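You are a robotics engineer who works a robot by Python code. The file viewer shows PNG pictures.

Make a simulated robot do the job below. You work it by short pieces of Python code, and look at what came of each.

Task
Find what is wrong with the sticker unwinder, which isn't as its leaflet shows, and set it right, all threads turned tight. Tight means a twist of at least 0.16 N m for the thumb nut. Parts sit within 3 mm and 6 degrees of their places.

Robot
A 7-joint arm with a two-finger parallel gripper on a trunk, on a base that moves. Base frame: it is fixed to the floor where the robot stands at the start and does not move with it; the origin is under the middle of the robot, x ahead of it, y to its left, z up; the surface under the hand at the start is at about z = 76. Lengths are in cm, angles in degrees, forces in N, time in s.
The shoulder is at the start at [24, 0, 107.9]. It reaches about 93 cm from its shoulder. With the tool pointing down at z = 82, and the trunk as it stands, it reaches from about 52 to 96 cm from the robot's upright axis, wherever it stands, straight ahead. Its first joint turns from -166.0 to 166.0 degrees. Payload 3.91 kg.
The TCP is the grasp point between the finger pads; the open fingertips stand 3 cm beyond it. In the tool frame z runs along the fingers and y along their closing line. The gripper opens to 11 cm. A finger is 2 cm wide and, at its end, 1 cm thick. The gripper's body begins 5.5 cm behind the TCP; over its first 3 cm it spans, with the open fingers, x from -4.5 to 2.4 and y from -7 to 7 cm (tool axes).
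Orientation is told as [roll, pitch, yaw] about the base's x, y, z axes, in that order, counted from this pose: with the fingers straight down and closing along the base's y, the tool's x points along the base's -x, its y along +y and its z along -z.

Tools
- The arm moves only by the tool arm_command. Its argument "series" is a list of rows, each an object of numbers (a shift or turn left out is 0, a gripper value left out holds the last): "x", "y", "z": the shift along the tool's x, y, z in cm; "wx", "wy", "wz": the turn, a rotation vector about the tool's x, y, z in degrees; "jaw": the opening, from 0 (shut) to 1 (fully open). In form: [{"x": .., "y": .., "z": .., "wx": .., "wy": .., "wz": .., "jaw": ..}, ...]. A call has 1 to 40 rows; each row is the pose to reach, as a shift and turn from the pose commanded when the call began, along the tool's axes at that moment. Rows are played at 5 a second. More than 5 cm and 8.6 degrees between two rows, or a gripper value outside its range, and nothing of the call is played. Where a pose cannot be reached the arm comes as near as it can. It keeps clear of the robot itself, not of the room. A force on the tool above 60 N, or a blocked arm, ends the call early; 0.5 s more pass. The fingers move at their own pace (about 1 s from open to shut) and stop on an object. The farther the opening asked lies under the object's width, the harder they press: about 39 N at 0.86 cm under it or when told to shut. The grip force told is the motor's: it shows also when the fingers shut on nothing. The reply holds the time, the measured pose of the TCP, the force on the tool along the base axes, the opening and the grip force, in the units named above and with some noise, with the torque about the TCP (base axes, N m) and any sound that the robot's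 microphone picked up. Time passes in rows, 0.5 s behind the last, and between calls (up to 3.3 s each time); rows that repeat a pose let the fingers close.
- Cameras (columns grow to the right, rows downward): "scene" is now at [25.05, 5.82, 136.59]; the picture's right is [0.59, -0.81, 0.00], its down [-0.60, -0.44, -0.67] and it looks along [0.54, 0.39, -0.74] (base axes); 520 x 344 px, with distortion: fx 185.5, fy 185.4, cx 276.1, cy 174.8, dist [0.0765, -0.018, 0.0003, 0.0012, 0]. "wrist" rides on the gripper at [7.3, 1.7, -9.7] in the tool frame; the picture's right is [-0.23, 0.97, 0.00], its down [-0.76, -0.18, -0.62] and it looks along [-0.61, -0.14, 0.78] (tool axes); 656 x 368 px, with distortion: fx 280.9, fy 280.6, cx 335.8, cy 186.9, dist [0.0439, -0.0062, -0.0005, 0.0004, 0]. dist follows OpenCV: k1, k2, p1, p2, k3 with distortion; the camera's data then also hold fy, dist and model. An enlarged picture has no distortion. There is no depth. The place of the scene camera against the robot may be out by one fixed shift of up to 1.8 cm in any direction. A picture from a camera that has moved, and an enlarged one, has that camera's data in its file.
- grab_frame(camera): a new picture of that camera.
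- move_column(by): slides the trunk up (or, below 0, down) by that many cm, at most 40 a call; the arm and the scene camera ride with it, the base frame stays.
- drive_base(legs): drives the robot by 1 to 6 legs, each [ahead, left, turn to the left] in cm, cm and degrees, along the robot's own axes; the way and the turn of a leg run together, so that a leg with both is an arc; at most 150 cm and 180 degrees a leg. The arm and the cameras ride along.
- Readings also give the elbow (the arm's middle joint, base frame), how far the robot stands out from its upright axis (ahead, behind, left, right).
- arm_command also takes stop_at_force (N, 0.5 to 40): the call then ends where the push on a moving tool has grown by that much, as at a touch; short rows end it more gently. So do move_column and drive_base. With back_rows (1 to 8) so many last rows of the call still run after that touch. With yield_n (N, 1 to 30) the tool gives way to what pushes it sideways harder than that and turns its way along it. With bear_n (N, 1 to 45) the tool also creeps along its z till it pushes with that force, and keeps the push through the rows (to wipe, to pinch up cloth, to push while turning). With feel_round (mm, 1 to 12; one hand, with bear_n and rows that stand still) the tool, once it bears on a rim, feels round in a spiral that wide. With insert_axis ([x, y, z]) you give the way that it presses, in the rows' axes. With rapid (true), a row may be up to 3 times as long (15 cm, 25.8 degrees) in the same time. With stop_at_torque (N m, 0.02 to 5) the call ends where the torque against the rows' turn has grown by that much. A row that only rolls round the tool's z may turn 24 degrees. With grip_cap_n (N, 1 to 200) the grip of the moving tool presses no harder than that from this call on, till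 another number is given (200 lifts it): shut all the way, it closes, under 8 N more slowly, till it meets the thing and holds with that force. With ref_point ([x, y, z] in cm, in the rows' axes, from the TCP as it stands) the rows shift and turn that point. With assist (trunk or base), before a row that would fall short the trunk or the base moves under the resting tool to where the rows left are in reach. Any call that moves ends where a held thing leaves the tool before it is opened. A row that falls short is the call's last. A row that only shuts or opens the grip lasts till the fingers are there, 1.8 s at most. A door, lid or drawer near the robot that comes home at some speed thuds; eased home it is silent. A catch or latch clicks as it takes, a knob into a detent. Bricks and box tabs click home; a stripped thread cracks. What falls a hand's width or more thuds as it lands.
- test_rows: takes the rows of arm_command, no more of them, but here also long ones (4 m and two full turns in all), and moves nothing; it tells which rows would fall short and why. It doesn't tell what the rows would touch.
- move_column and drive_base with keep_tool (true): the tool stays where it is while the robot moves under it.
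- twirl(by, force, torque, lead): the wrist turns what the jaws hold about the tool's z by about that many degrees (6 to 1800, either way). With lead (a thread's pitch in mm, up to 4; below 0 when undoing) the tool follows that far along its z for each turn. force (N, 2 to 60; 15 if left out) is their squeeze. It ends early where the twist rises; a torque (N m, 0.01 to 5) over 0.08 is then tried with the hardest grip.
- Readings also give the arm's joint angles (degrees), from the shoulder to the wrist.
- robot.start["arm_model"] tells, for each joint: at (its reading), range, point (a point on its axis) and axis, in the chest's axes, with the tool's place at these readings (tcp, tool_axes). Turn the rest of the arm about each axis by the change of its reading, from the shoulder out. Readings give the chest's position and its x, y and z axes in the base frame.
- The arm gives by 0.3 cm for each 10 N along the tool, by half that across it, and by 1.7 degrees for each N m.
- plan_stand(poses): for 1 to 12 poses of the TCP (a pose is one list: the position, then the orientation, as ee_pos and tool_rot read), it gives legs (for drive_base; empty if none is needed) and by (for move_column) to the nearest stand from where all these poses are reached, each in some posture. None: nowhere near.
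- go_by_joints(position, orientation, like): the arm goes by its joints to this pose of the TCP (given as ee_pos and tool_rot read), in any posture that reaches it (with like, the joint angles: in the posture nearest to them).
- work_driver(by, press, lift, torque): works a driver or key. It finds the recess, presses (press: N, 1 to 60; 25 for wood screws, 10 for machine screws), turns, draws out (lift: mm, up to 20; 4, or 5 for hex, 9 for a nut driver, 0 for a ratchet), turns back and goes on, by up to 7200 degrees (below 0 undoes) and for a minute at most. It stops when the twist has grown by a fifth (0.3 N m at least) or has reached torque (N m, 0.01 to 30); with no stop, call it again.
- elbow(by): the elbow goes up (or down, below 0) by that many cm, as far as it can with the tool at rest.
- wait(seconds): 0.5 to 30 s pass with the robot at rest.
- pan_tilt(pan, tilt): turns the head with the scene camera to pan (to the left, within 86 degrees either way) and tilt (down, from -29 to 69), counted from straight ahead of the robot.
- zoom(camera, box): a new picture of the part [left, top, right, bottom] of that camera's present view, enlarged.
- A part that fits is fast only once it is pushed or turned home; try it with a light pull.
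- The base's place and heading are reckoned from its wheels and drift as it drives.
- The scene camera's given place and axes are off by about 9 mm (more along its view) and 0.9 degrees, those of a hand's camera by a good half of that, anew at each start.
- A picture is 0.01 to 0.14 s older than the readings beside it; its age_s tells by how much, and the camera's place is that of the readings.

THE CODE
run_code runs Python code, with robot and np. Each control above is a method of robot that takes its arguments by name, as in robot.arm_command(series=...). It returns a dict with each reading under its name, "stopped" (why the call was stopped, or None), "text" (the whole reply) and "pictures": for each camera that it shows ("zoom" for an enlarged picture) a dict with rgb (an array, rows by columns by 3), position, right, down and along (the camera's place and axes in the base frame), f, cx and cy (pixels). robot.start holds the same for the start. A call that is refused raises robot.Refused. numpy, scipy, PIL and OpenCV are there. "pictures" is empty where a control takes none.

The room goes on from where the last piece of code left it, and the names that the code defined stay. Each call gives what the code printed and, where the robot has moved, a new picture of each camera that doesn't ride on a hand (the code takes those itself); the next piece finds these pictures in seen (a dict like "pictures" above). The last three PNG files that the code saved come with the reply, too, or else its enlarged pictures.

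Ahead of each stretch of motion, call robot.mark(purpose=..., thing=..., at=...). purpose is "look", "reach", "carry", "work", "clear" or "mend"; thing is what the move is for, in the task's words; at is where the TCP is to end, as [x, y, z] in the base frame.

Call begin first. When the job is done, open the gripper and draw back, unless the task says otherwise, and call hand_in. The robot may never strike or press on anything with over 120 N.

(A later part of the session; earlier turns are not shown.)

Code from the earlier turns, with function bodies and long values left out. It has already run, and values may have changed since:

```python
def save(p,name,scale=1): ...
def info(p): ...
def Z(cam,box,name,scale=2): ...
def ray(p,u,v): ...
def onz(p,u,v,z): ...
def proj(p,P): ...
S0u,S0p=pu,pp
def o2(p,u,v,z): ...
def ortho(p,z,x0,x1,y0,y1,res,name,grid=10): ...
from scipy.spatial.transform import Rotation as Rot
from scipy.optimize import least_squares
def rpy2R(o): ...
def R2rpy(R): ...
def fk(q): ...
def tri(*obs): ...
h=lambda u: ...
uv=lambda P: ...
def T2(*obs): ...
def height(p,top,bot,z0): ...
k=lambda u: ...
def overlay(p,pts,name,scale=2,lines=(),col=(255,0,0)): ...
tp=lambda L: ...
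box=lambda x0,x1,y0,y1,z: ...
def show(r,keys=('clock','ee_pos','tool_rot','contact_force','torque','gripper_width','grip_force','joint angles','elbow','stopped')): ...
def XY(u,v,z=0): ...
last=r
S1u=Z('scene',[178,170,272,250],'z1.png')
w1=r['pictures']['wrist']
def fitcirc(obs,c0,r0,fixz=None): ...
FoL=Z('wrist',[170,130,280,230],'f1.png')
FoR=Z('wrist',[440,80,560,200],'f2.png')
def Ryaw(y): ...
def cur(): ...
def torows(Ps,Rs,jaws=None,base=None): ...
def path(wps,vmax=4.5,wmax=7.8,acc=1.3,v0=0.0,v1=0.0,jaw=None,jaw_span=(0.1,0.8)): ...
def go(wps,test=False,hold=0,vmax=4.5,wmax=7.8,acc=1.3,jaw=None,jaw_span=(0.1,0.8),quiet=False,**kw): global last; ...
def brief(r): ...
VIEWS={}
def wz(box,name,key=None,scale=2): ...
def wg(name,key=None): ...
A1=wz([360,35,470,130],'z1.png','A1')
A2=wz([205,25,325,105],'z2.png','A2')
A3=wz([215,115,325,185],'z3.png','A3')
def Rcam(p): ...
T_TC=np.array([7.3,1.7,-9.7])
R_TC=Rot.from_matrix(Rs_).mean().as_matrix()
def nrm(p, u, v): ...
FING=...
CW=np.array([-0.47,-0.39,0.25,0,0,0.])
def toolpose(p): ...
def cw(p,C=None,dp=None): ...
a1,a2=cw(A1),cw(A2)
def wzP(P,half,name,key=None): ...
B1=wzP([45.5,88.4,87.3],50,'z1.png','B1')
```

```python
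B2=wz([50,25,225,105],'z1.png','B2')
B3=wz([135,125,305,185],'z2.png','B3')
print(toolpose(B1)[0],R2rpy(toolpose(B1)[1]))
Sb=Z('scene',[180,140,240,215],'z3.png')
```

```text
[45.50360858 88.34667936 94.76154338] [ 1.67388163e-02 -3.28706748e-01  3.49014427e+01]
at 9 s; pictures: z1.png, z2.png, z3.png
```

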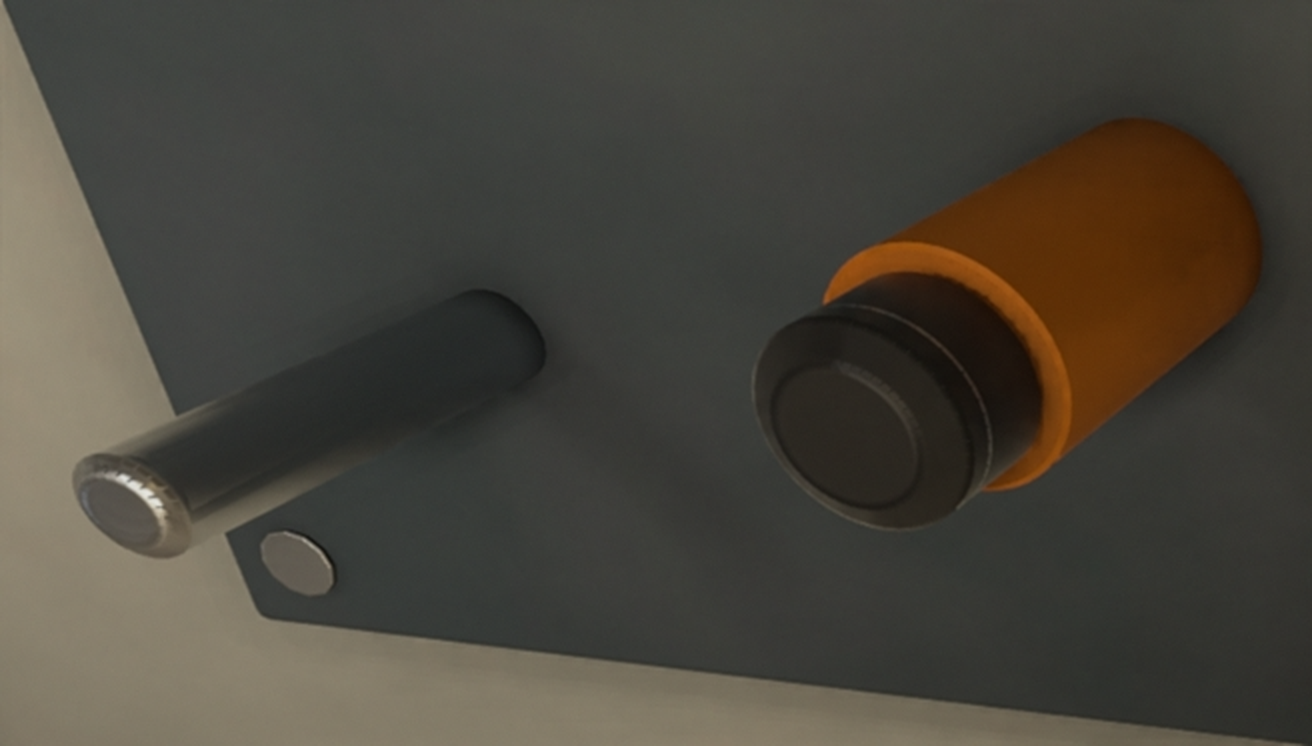

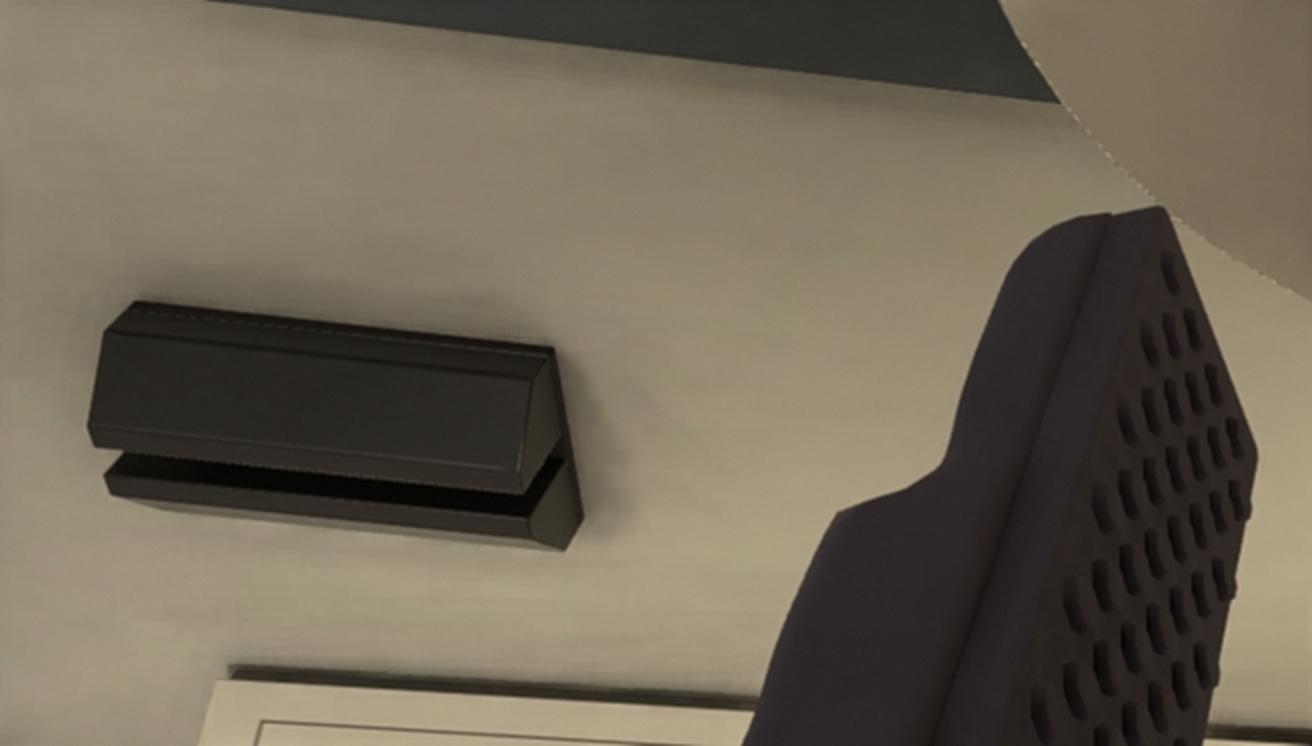

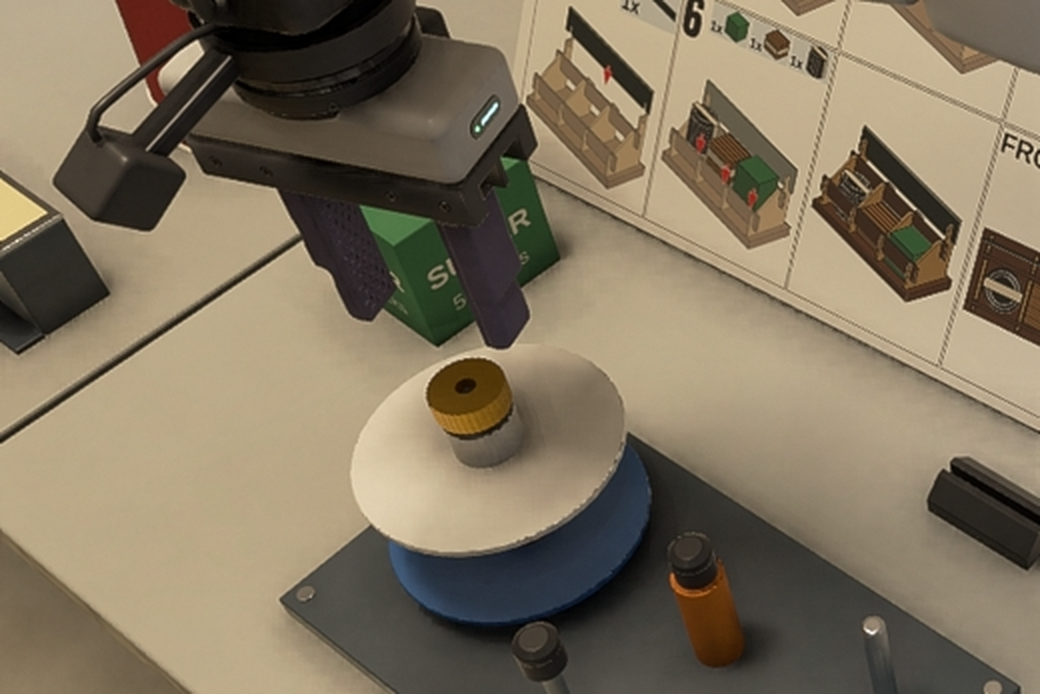

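```python
def fkw(r):
    P,Rr,pts,axs=fk(r['joint angles']); C=np.array(r['chest axes']).T
    return np.array(r['chest position'])+C@P, C@Rr
print(fkw(last)[0].round(2),R2rpy(fkw(last)[1]).round(2))
for i in range(3):
    r=robot.wait(seconds=0.5); p=robot.grab_frame(camera='wrist')['pictures']['wrist']
    print(r['clock'],r['ee_pos'],r['tool_rot'],r['joint angles'],'cam',toolpose(p)[0].round(2),R2rpy(toolpose(p)[1]).round(2),'fk',fkw(r)[0].round(2),r['contact_force'])
last=r
B1b=wz([int(x) for x in (250,50,428,150)],None)
```

```text
[45.59 88.31 94.55] [-0.11 -0.22 34.83]
9.7 [45.52, 88.24, 94.45] [-0.1, -0.4, 34.9] [-27.1, 96.4, -97.2, 79.7, -82.8, 84.1, -94.1] cam [45.51 88.35 94.77] [ 0.05 -0.37 34.88] fk [45.57 88.35 94.63] [0.3, -0.1, -0.3]
10.2 [45.51, 88.23, 94.46] [-0.1, -0.4, 34.9] [-27.1, 96.4, -97.2, 79.7, -82.8, 84.1, -94.1] cam [45.51 88.34 94.77] [ 0.04 -0.35 34.87] fk [45.57 88.35 94.63] [0.2, 0.1, 0.4]
10.7 [45.51, 88.23, 94.46] [-0.1, -0.4, 34.9] [-27.1, 96.4, -97.2, 79.7, -82.8, 84.1, -94.1] cam [45.51 88.34 94.77] [ 0.05 -0.36 34.87] fk [45.57 88.35 94.63] [0.0, 0.2, 0.7]
at 11 s; pictures: scene, 062_zoom.png
```

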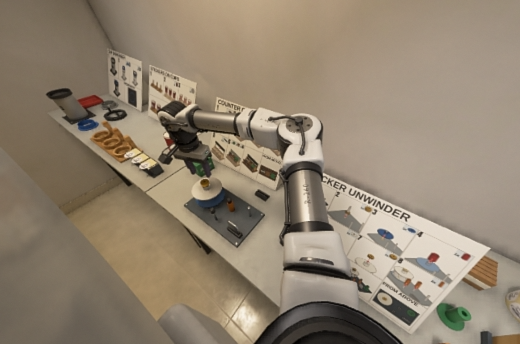

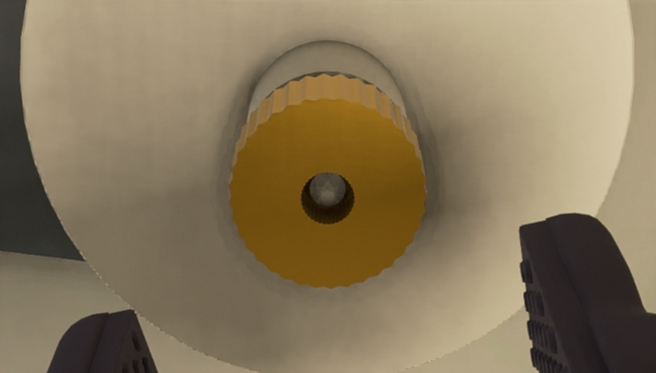

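```python
FING+= [(B1,258,587,1,-1,4.99),(B1,1025,423,1,1,4.99),(B3,1164,205,1,-1,4.99),(B3,1259,452,-1,-1,4.99)]
OBS=[('A',A1,'nut',654,304),('B',B1,'nut',644,368),
     ('A',A2,'cap2',949,361),('B',B2,'cap2',845,436),
     ('A',A2,'post3',304,467),('B',B2,'post3',120,510),
     ('A',A2,'scr_br',231,545),('B',B2,'scr_br',298,563),
     ('A',A2,'c_br',185,597),('B',B2,'c_br',262,617),
     ('A',A3,'st1',456,110),('B',B3,'st1',135,301),
     ('A',A3,'st2',874,141),('B',B3,'st2',554,347),
     ('A',A3,'st3',868,360),('B',B3,'st3',565,551),
     ('A',A3,'st4',440,137),('B',B3,'st4',105,331),
     ('A',A1,'sug',1201,492),('B',VIEWS['B'],'sug',918,254),
     ('A',VIEWS['A'],'sug2',1153,252),('B',VIEWS['B'],'sug2',1148,354),
     ('A',VIEWS['A'],'lf',336,330),('B',VIEWS['B'],'lf',94,379)]
PLANES=[['st1','st2','sug','lf']]
FLINES=[(FoL,(688,114),(325,746)),(FoL,(808,343),(633,746)),(FoR,(400,336),(685,746))]
POSE_SRC={'A':A1,'B':B1}
def BA(sig_p=0.08,sig_r=0.1,src='cam',verbose=True):
    names=sorted({o[2] for o in OBS}); views=sorted({o[0] for o in OBS})
    L0=[]
    for n in names:
        ob=[(cw(p),h(u_),h(v_)) for k_,p,m,u_,v_ in OBS if m==n]
        L0.append(tri(*ob)[0] if len(ob)>1 else onz(*ob[0],77))
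    N=[nrm(p,u_,v_) for k_,p,m,u_,v_ in OBS]; NF=[nrm(p,u_,v_) for p,u_,v_,*_ in FING]
    TP={}
    for k_ in views:
        p=[o[1] for o in OBS if o[0]==k_][0]
        e,Rt=toolpose(p)
        if src=='ee': e=p['pose'][0]
        if src=='mid': e=(e+p['pose'][0])/2
        TP[k_]=(e,Rt)
    def unpack(x): return x[:6],x[6:8],x[8:8+6*len(views)].reshape(-1,6),x[8+6*len(views):].reshape(-1,3)
    def res(x):
        C,fp,D,L=unpack(x); Rc=Rot.from_rotvec(C[3:],degrees=True).as_matrix()@R_TC; tc=T_TC+C[:3]; out=[]
        for (p,u_,v_,sx,sy,wd),n in zip(FING,NF):
            c=Rc.T@(np.array([sx*fp[0],sy*(wd/2+fp[1]),3])-tc); out+=list((c[:2]/c[2]-n)/0.0015)
        Ts={k_:(TP[k_][0]+D[i,:3],Rot.from_rotvec(D[i,3:],degrees=True).as_matrix()@TP[k_][1]) for i,k_ in enumerate(views)}
        for (k_,p,m,u_,v_),n in zip(OBS,N):
            e,Rt=Ts[k_]; c=Rc.T@(Rt.T@(L[names.index(m)]-e)-tc); out+=list((c[:2]/c[2]-n)/(0.003 if p['f']<300 else 0.001))
        for pl in PLANES:
            z=np.array([L[names.index(m)][2] for m in pl]); out+=list((z-z.mean())/0.05)
        out+=list(C[:3]/0.4)+list(C[3:]/0.4)+[(fp[0]-1)/0.05,(fp[1]-0.07)/0.1]+list((D[:,:3]/sig_p).ravel())+list((D[:,3:]/sig_r).ravel())
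        return np.array(out)
    s_=least_squares(res,np.r_[CW,1,0.07,np.zeros(6*len(views)),np.ravel(L0)],loss='soft_l1',f_scale=2)
    C,fp,D,L=unpack(s_.x)
    if verbose:
        print(src,'cost',round(s_.cost,1),'C',C.round(2),'fp',fp.round(2))
        for i,k_ in enumerate(views): print('  ',k_,D[i].round(2),'cam-ee',(toolpose([o[1] for o in OBS if o[0]==k_][0])[0]-[o[1] for o in OBS if o[0]==k_][0]['pose'][0]).round(2))
        print('  ',{n:l.round(2).tolist() for n,l in zip(names,L)})
        rr=s_.fun[2*len(FING):2*len(FING)+2*len(OBS)].reshape(-1,2); print('   big',[(o[0],o[2],r_.round(1).tolist()) for o,r_ in zip(OBS,rr) if np.abs(r_).max()>2],'fing',np.abs(s_.fun[:2*len(FING)]).max().round(1))
    return C,{k_:D[i] for i,k_ in enumerate(views)},dict(zip(names,L))
C,D,L=BA(src='ee'); C,D,L=BA(src='cam')
```

```text
ee cost 5.3 C [-0.55 -0.31  0.21  0.27  0.29  0.08] fp [0.97 0.07]
   A [-0.04 -0.06 -0.03 -0.03  0.03 -0.02] cam-ee [-0.    0.02 -0.  ]
   B [ 0.04  0.06  0.03  0.   -0.02  0.03] cam-ee [-0.01  0.11  0.31]
   {'c_br': [58.07, 66.9, 76.67], 'cap2': [48.99, 77.12, 84.49], 'lf': [74.3, 60.05, 75.63], 'nut': [45.33, 88.1, 87.61], 'post3': [53.09, 70.03, 82.88], 'scr_br': [57.0, 67.54, 76.86], 'st1': [62.41, 72.17, 75.63], 'st2': [60.93, 78.0, 75.63], 'st3': [64.07, 78.75, 76.42], 'st4': [62.44, 72.15, 76.44], 'sug': [47.45, 103.09, 75.63], 'sug2': [45.69, 111.01, 83.05]}
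   big [] fing 1.0
cam cost 4.0 C [-0.51 -0.35  0.22  0.13  0.12  0.02] fp [0.97 0.07]
   A [-0.04 -0.    0.    0.01  0.03 -0.02] cam-ee [-0.    0.02 -0.  ]
   B [ 0.04  0.   -0.   -0.02 -0.03  0.02] cam-ee [-0.01  0.11  0.31]
   {'c_br': [57.78, 67.32, 77.36], 'cap2': [48.86, 77.31, 85.01], 'lf': [73.73, 60.62, 76.34], 'nut': [45.27, 88.13, 88.04], 'post3': [52.89, 70.36, 83.45], 'scr_br': [56.73, 67.94, 77.54], 'st1': [62.05, 72.5, 76.34], 'st2': [60.6, 78.23, 76.34], 'st3': [63.7, 78.97, 77.12], 'st4': [62.09, 72.48, 77.14], 'sug': [47.35, 102.94, 76.34], 'sug2': [45.57, 110.65, 83.75]}
   big [] fing 0.9
at 11 s; pictures: none, as the robot has not moved
```

```python
CW=C.copy()
def axfit(p,pts,c,r=None,z=None,z0=85):
    """circle about a known upright axis c: find r or z"""
    def res(x):
        zz=x[0] if z is None else z; rr=x[-1] if r is None else r
        return [np.linalg.norm(onz(p,h(u_),h(v_),zz)[:2]-np.array(c)[:2])-rr for u_,v_ in pts]
    x0=([z0] if z is None else [])+([1.5] if r is None else [])
    s_=least_squares(res,x0); return s_.x.round(2),np.abs(s_.fun).max().round(3)
b1=cw(B1,dp=D['B']); N_=L['nut']
print('nut top',axfit(b1,[(448,358),(842,358),(650,548),(640,168)],N_,z=N_[2]))
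print('nut bottom',axfit(b1,[(640,121),(562,142),(718,138)],N_,r=1.58))
print('hole',axfit(b1,[(591,368),(697,368),(644,420),(644,316)],N_,z=N_[2]))
print('hub base',axfit(b1,[(640,54),(545,95),(740,92),(500,150),(782,145)],N_))
print('hub top',axfit(b1,[(640,115)],N_,r=1.5))
print('disc',axfit(b1,[(34,110),(1255,130),(660,728),(160,493),(1180,400),(400,672),(900,672)],N_))
print('stud top',axfit(b1,[(608,350),(680,350),(644,385)],N_,z0=87))
```

```text
nut top (array([1.59]), np.float64(0.013))
nut bottom (array([86.89]), np.float64(0.01))
hole (array([0.43]), np.float64(0.012))
hub base (array([84.5 ,  1.45]), np.float64(0.026))
hub top (array([86.42]), np.float64(0.0))
disc (array([84.35,  5.71]), np.float64(0.07))
stud top (array([87.68,  0.3 ]), np.float64(0.002))
at 11 s; pictures: none, as the robot has not moved
```

```python
p0=np.array(last['ee_pos'])
r=go([(p0+[-0.25,-0.2,-2.5],35),(p0+[-0.25,-0.2,-4.85],35)],vmax=1.5,acc=0.5,jaw=0.38,stop_at_force=8)
C1=wzP(L['nut'],55,'z1.png','C1'); print(toolpose(C1)[0].round(2),R2rpy(toolpose(C1)[1]).round(2))
C2=wz([0,20,190,130],'z2.png','C2')
Sc=Z('scene',[188,165,228,205],'z3.png')
```

```text
clock: 13.6 | ee_pos: [45.43, 88.26, 89.78] | tool_rot: [0.1, 0.4, 35.3] | contact_force: [0.3, 0.0, -0.5] | torque: [0.0, -0.03, 0.02] | gripper_width: 4.2 | grip_force: 0.1 | joint angles: [-27.3, 92.4, -99.9, 79.3, -85.4, 80.5, -94.6] | elbow: [60.54, 55.87, 115.54] | joints allow a turn about the tool's z of: [270.0, -70.0] | chest position: [26.8, 26.6, 114.79]
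  uv tcp [66.85 73.38 89.78] elbow [ 73.    38.17 115.54] stopped: None
[45.43 88.25 89.67] [ 0.25  0.36 35.42]
at 14 s; pictures: scene, z1.png, z2.png, z3.png
```

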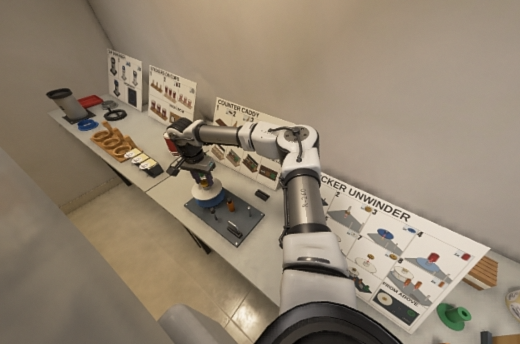

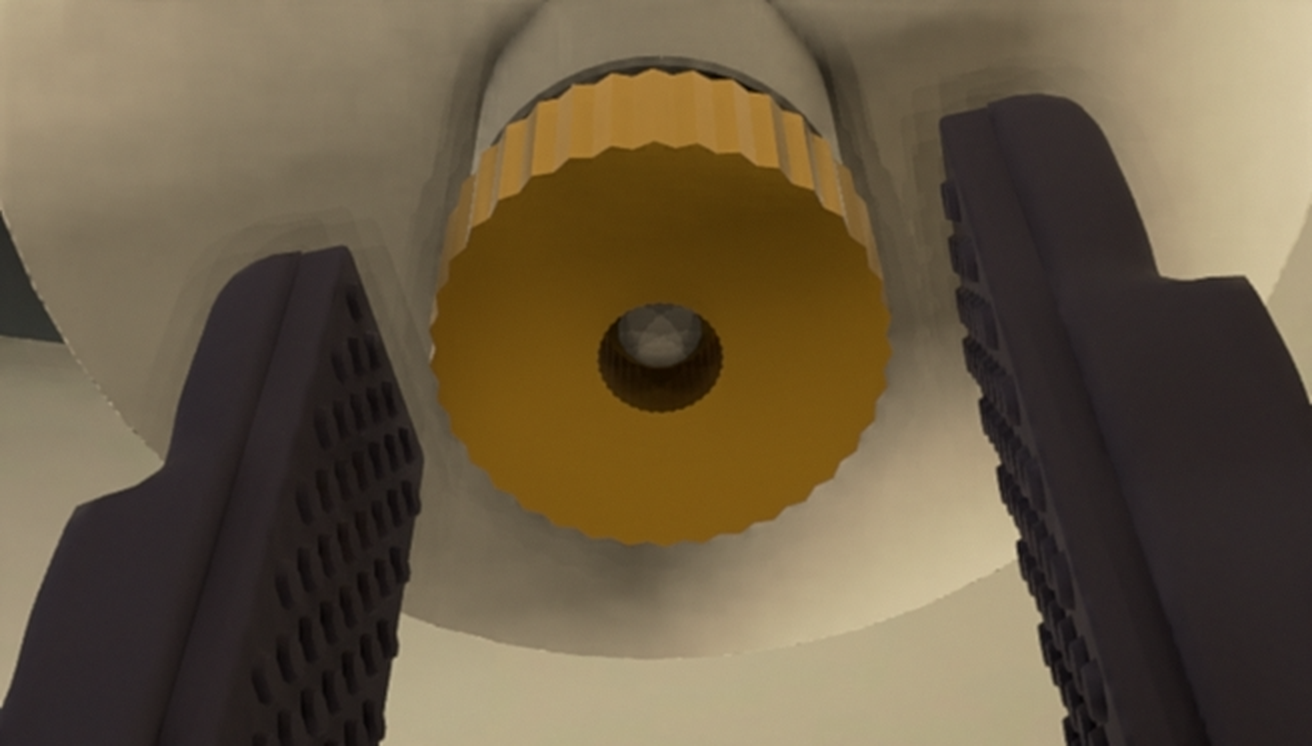

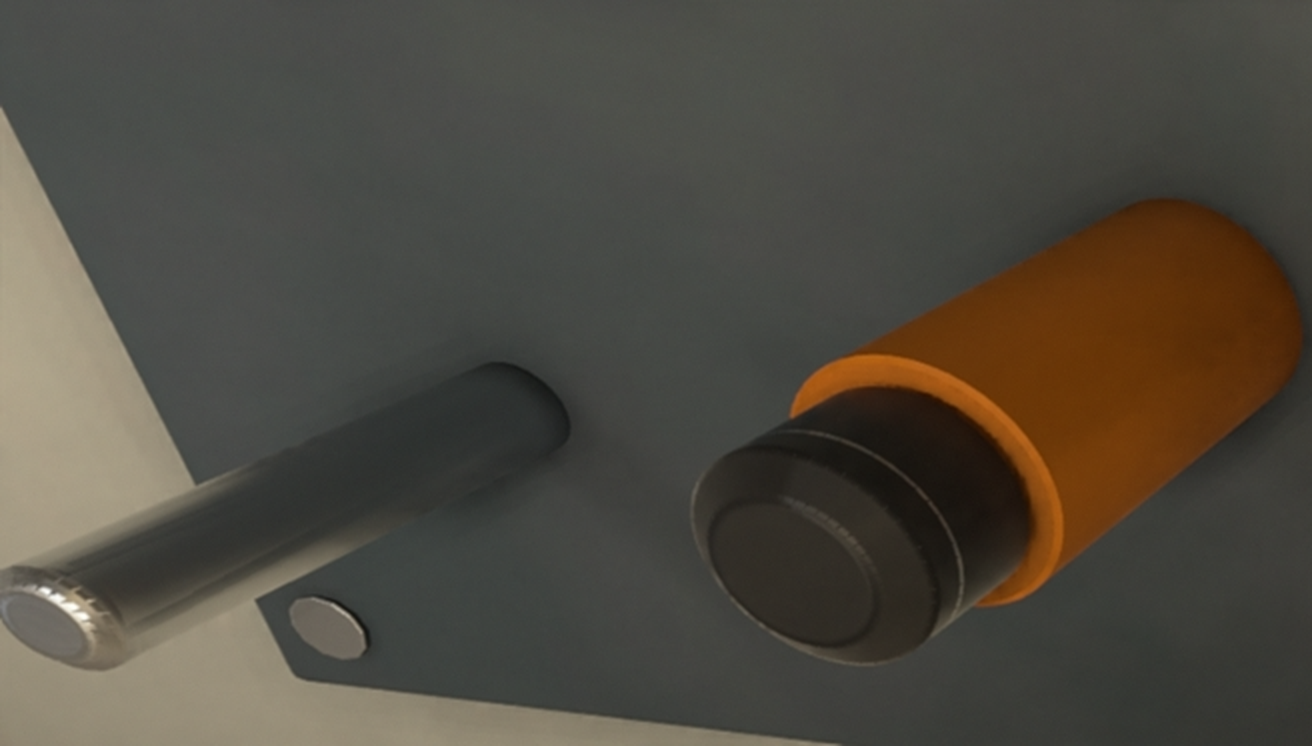

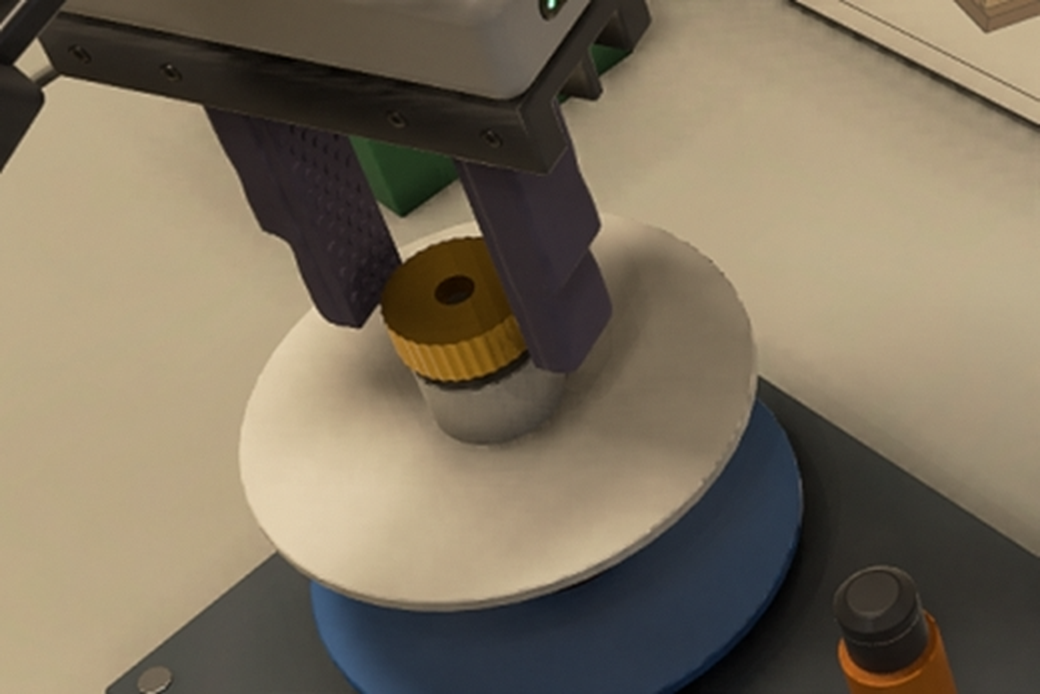

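```python
FING+=[(C1,346,244,1,-1,4.2),(C1,425,462,-1,-1,4.2),(C1,939,118,1,1,4.2)]
OBS+=[('C',C1,'nut',660,358),('C',C2,'cap2',791,572),('C',C2,'post3',43,625),('C',C2,'scr_br',329,627),('C',C2,'c_br',299,679)]
Cw=wg(None,'Cw'); C3=wz([130,145,230,215],'z1.png','C3')
for src in('ee','mid','cam'):
    C,D,L=BA(src=src)
    e,Rt=toolpose(C1)
    if src=='ee': e=C1['pose'][0]
    if src=='mid': e=(e+C1['pose'][0])/2
    e=e+D['C'][:3]; Rt=Rot.from_rotvec(D['C'][3:],degrees=True).as_matrix()@Rt
    print('   nut in tool',(Rt.T@(L['nut']-e)).round(3))
```

```text
ee cost 8.2 C [-0.53 -0.33  0.22  0.2   0.19  0.05] fp [0.97 0.07]
   A [-0.04 -0.02 -0.04 -0.01  0.03 -0.01] cam-ee [-0.    0.02 -0.  ]
   B [ 0.03  0.08  0.16 -0.05 -0.05  0.03] cam-ee [-0.01  0.11  0.31]
   C [ 0.01 -0.05 -0.08  0.05  0.02 -0.02] cam-ee [-0.   -0.01 -0.11]
   {'c_br': [57.88, 67.16, 77.1], 'cap2': [48.91, 77.22, 84.78], 'lf': [73.92, 60.4, 76.07], 'nut': [45.29, 88.1, 87.83], 'post3': [52.96, 70.23, 83.24], 'scr_br': [56.81, 67.78, 77.29], 'st1': [62.17, 72.36, 76.08], 'st2': [60.7, 78.12, 76.08], 'st3': [63.81, 78.86, 76.85], 'st4': [62.2, 72.34, 76.87], 'sug': [47.37, 102.94, 76.07], 'sug2': [45.65, 110.88, 83.31]}
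   big [] fing 1.0
   nut in tool [ 0.172 -0.017  1.877]
mid cost 5.4 C [-0.52 -0.34  0.22  0.19  0.19  0.05] fp [0.97 0.07]
   A [-0.04 -0.03 -0.02 -0.    0.03 -0.01] cam-ee [-0.    0.02 -0.  ]
   B [ 0.03  0.05  0.04 -0.04 -0.04  0.03] cam-ee [-0.01  0.11  0.31]
   C [ 0.01 -0.02 -0.02  0.03  0.01 -0.02] cam-ee [-0.   -0.01 -0.11]
   {'c_br': [57.89, 67.17, 77.1], 'cap2': [48.92, 77.23, 84.77], 'lf': [73.95, 60.4, 76.06], 'nut': [45.31, 88.13, 87.8], 'post3': [52.97, 70.24, 83.23], 'scr_br': [56.82, 67.79, 77.29], 'st1': [62.19, 72.38, 76.07], 'st2': [60.72, 78.14, 76.07], 'st3': [63.84, 78.88, 76.84], 'st4': [62.22, 72.35, 76.87], 'sug': [47.38, 102.99, 76.07], 'sug2': [45.63, 110.85, 83.4]}
   big [] fing 1.0
   nut in tool [ 0.154 -0.019  1.905]
cam cost 5.7 C [-0.52 -0.34  0.23  0.18  0.17  0.05] fp [0.97 0.07]
   A [-0.04 -0.03  0.01  0.01  0.03 -0.01] cam-ee [-0.    0.02 -0.  ]
   B [ 0.03  0.02 -0.07 -0.02 -0.03  0.03] cam-ee [-0.01  0.11  0.31]
   C [ 0.01  0.01  0.06  0.    0.   -0.02] cam-ee [-0.   -0.01 -0.11]
   {'c_br': [57.89, 67.19, 77.13], 'cap2': [48.93, 77.25, 84.78], 'lf': [73.97, 60.42, 76.08], 'nut': [45.32, 88.17, 87.79], 'post3': [52.98, 70.25, 83.25], 'scr_br': [56.82, 67.82, 77.31], 'st1': [62.2, 72.4, 76.08], 'st2': [60.74, 78.16, 76.08], 'st3': [63.86, 78.91, 76.85], 'st4': [62.23, 72.38, 76.88], 'sug': [47.39, 103.03, 76.08], 'sug2': [45.6, 110.78, 83.53]}
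   big [] fing 1.0
   nut in tool [ 0.136 -0.021  1.936]
at 14 s; pictures: z1.png
```

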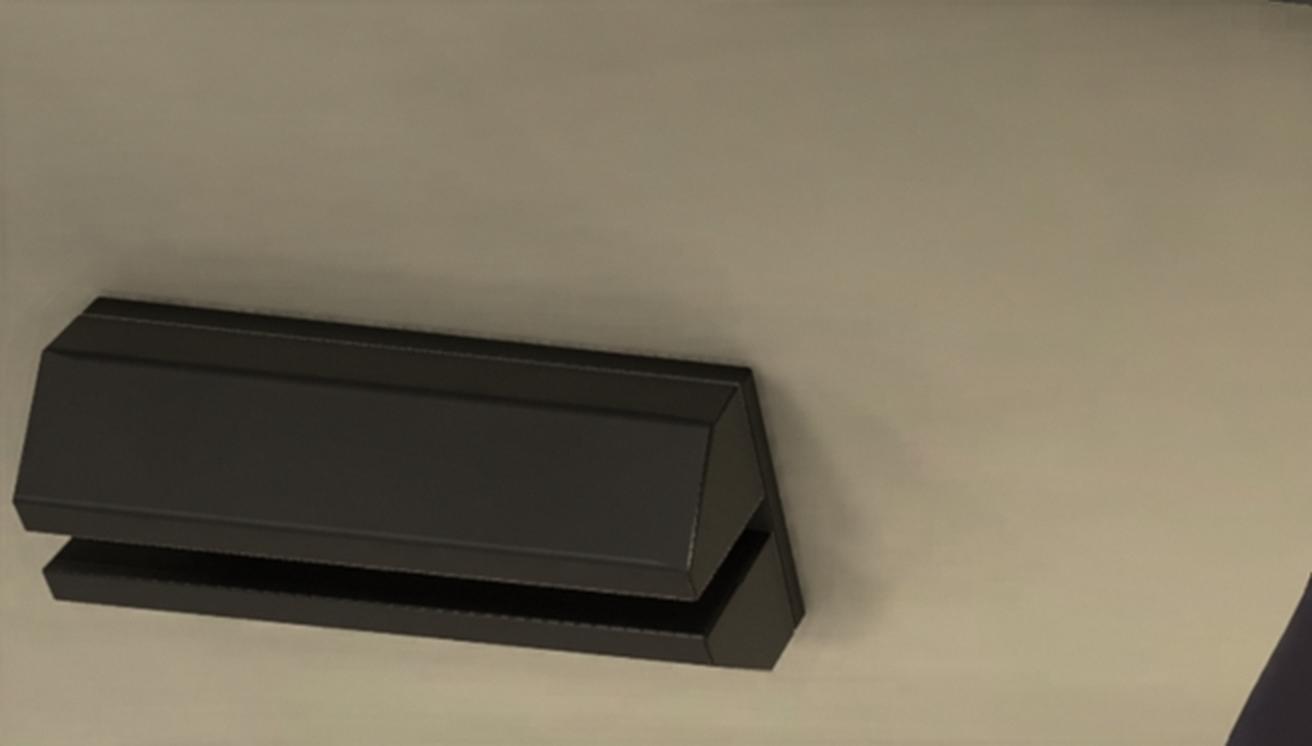

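```python
OBS+=[('C',C3,'st1',99,297),('C',C3,'st2',752,367),('C',C3,'st3',772,670),('C',C3,'st4',44,350)]
C,D,L=BA(src='mid'); CW=C.copy()
SP=L['nut'].copy()
p0,Rc=cur()
w=Rc.T@np.array([-0.17,-0.2,0])
row=dict(x=0.14,y=-0.02,z=0,wx=float(w[0]),wy=float(w[1]),wz=0,jaw=0.0)
robot.mark(purpose='work',thing='thumb nut: unscrew it',at=[45.3,88.1,90.7])
r=robot.arm_command(series=[row]*4,grip_cap_n=25); last=r; brief(r)
D1=wzP(SP,55,'z1.png','D1'); print(toolpose(D1)[0].round(2),R2rpy(toolpose(D1)[1]).round(2))
```

```text
mid cost 5.6 C [-0.52 -0.34  0.22  0.19  0.19  0.05] fp [0.97 0.07]
   A [-0.04 -0.03 -0.02 -0.    0.04 -0.01] cam-ee [-0.    0.02 -0.  ]
   B [ 0.03  0.05  0.04 -0.04 -0.03  0.03] cam-ee [-0.01  0.11  0.31]
   C [ 0.01 -0.02 -0.02  0.03  0.01 -0.02] cam-ee [-0.   -0.01 -0.11]
   {'c_br': [57.89, 67.17, 77.1], 'cap2': [48.92, 77.23, 84.77], 'lf': [73.98, 60.39, 76.03], 'nut': [45.31, 88.13, 87.81], 'post3': [52.97, 70.24, 83.23], 'scr_br': [56.82, 67.79, 77.29], 'st1': [62.2, 72.37, 76.04], 'st2': [60.73, 78.14, 76.04], 'st3': [63.83, 78.89, 76.86], 'st4': [62.21, 72.36, 76.88], 'sug': [47.39, 103.01, 76.04], 'sug2': [45.63, 110.85, 83.4]}
   big [] fing 1.0
clock: 14.5 | ee_pos: [45.31, 88.01, 89.57] | tool_rot: [0.0, 0.3, 35.3] | contact_force: [-2.0, 3.7, 0.4] | mean force: [-0.52, 1.3, 0.07] | torque: [-0.1, -0.12, -0.1] | gripper_width: 3.11 | grip_force: 22.3 | joint angles: [-27.3, 92.5, -100.1, 79.8, -85.5, 80.4, -94.2] | elbow: [60.54, 55.87, 115.54] | joints allow a turn about the tool's z of: [270.0, -70.0] | chest position: [26.79, 26.62, 114.79]
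  uv tcp [66.67 73.17 89.57] elbow [ 73.    38.17 115.54] stopped: None
[45.29 88.06 89.68] [ 0.11  0.24 35.33]
at 14 s; pictures: scene, z1.png
```

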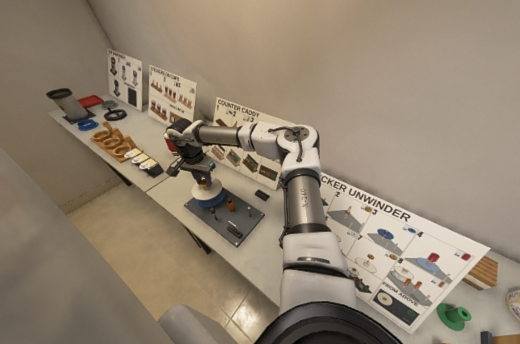

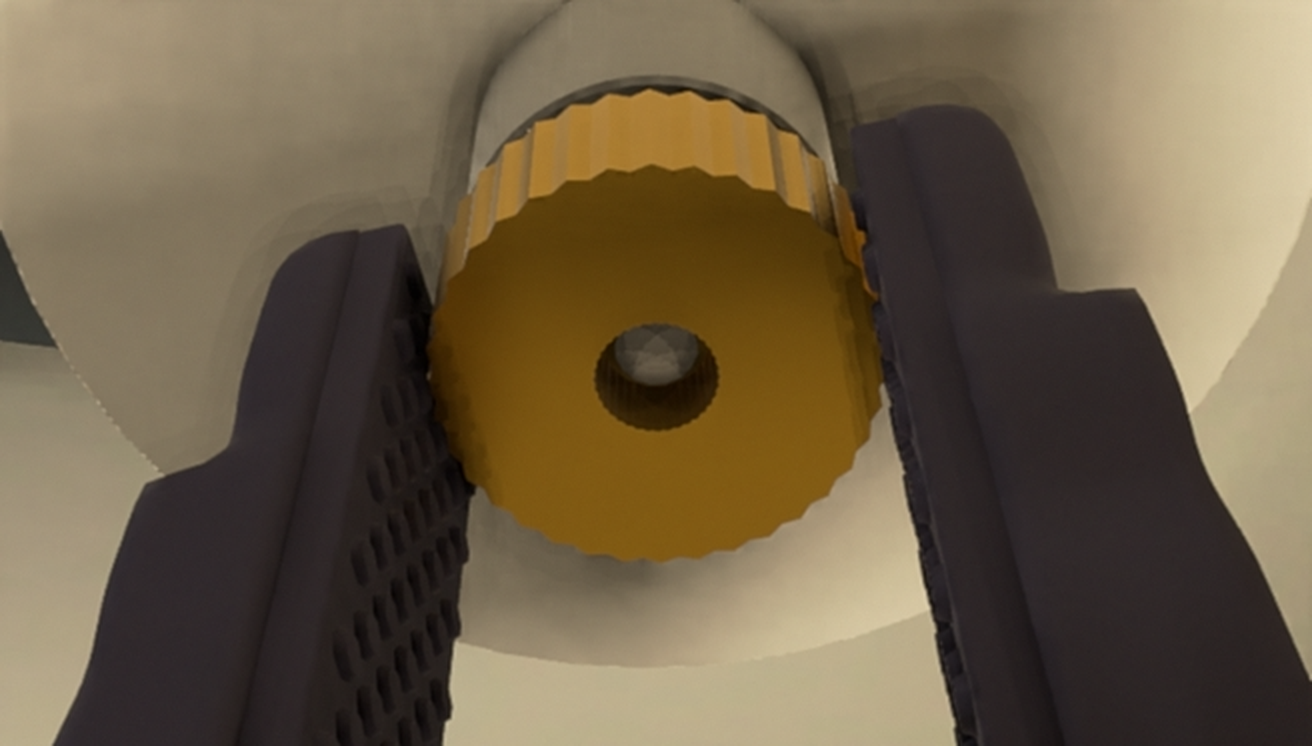

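```python
r=robot.twirl(by=-1800,force=30,lead=-1.25); last=r; brief(r)
E1=wzP(SP,55,'z1.png','E1'); print(toolpose(E1)[0].round(2),R2rpy(toolpose(E1)[1]).round(2))
Se=Z('scene',[188,165,228,205],'z3.png')
```

```text
clock: 78.9 | ee_pos: [45.38, 88.22, 89.79] | tool_rot: [-0.7, 0.4, 85.8] | contact_force: [-0.3, -1.0, 0.1] | mean force: [0.43, -0.4, -0.17] | torque: [0.01, 0.0, 0.03] | gripper_width: 4.79 | grip_force: 0.1 | joint angles: [-27.8, 92.0, -99.2, 79.3, -86.5, 82.0, -144.3] | elbow: [60.77, 55.85, 115.45] | chest position: [26.8, 26.6, 114.79] | fingers rolled: -771.0 | strokes: 6
  uv tcp [66.79 73.35 89.79] elbow [ 73.22  38.09 115.45] stopped: None
[45.32 88.23 89.74] [-0.58  0.32 85.73]
at 79 s; pictures: scene, z1.png, z3.png
```

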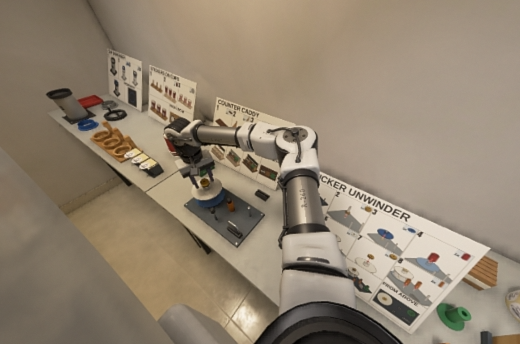

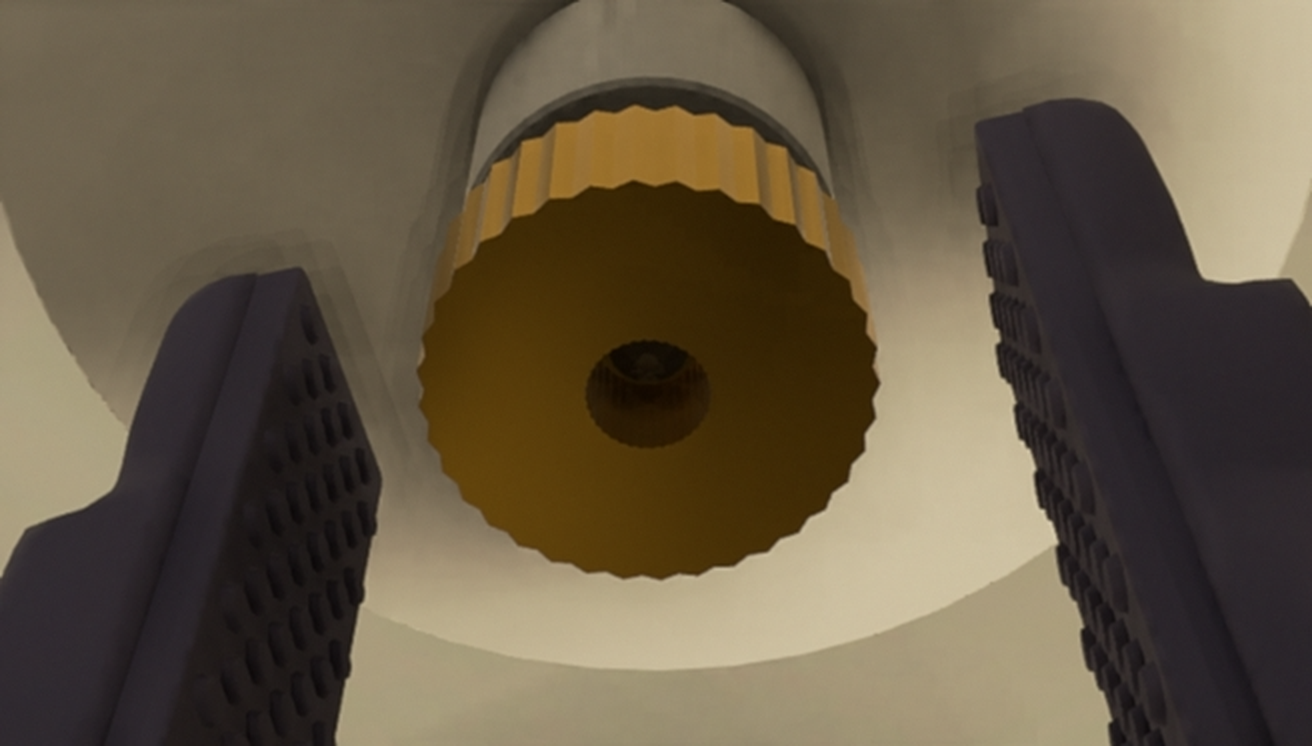

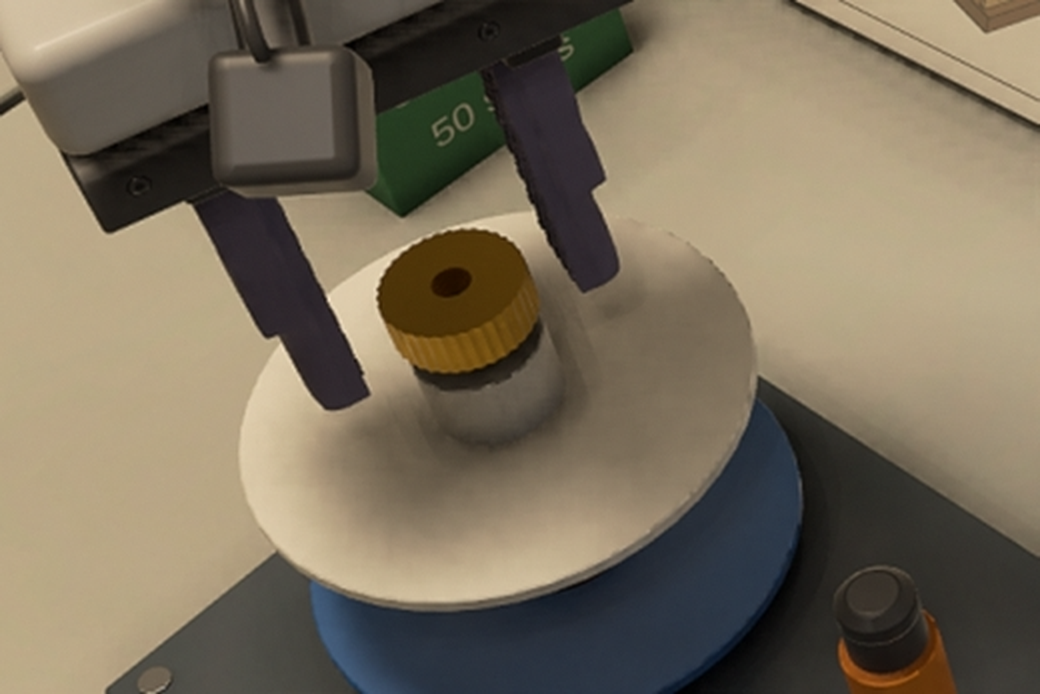

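```python
Ew=wg('w.png','Ew'); E2=wzP(L['sug'],45,'z2.png','E2')
print(axfit(cw(E1),[(418,385),(879,380),(655,579),(650,181)],SP,r=1.59))
r=robot.twirl(by=-1800,force=30,lead=-1.25); last=r; print(r['text'])
F1=wzP(SP+[0,0,0.5],55,'z1.png','F1'); print(toolpose(F1)[0].round(2),R2rpy(toolpose(F1)[1]).round(2))
```

```text
(array([88.05]), np.float64(0.104))
clock: 159.0
ee_pos: [45.43, 88.33, 90.04]
tool_rot: [0.5, -1.0, -73.2]
contact_force: [-0.6, -1.0, 0.2]
mean force: [-0.33, -0.77, -0.17]
torque: [-0.01, 0.02, 0.02]
gripper_width: 4.68
grip_force: 0.2
joint angles: [-28.6, 94.9, -102.5, 78.7, -82.9, 79.9, 14.0]
elbow: [60.13, 56.44, 117.4]
trunk travel left (down, up): [-66.3, 2.0]
robot x, y, heading: [13.26, 23.0, 14.8]
stands out: [60.7, 34.0, 65.2, 34.0]
chest position: [26.8, 26.6, 114.79]
chest axes: [[0.9669, 0.2553, 0.0], [-0.2553, 0.9669, 0.0], [0.0, 0.0, 1.0]]
head pan, tilt: [35.9, 48.1]
fingers rolled: -801.0
strokes: 7
[45.33 88.26 90.07] [  0.63  -0.92 -73.25]
at 159 s; pictures: scene, w.png, z2.png, z1.png
```

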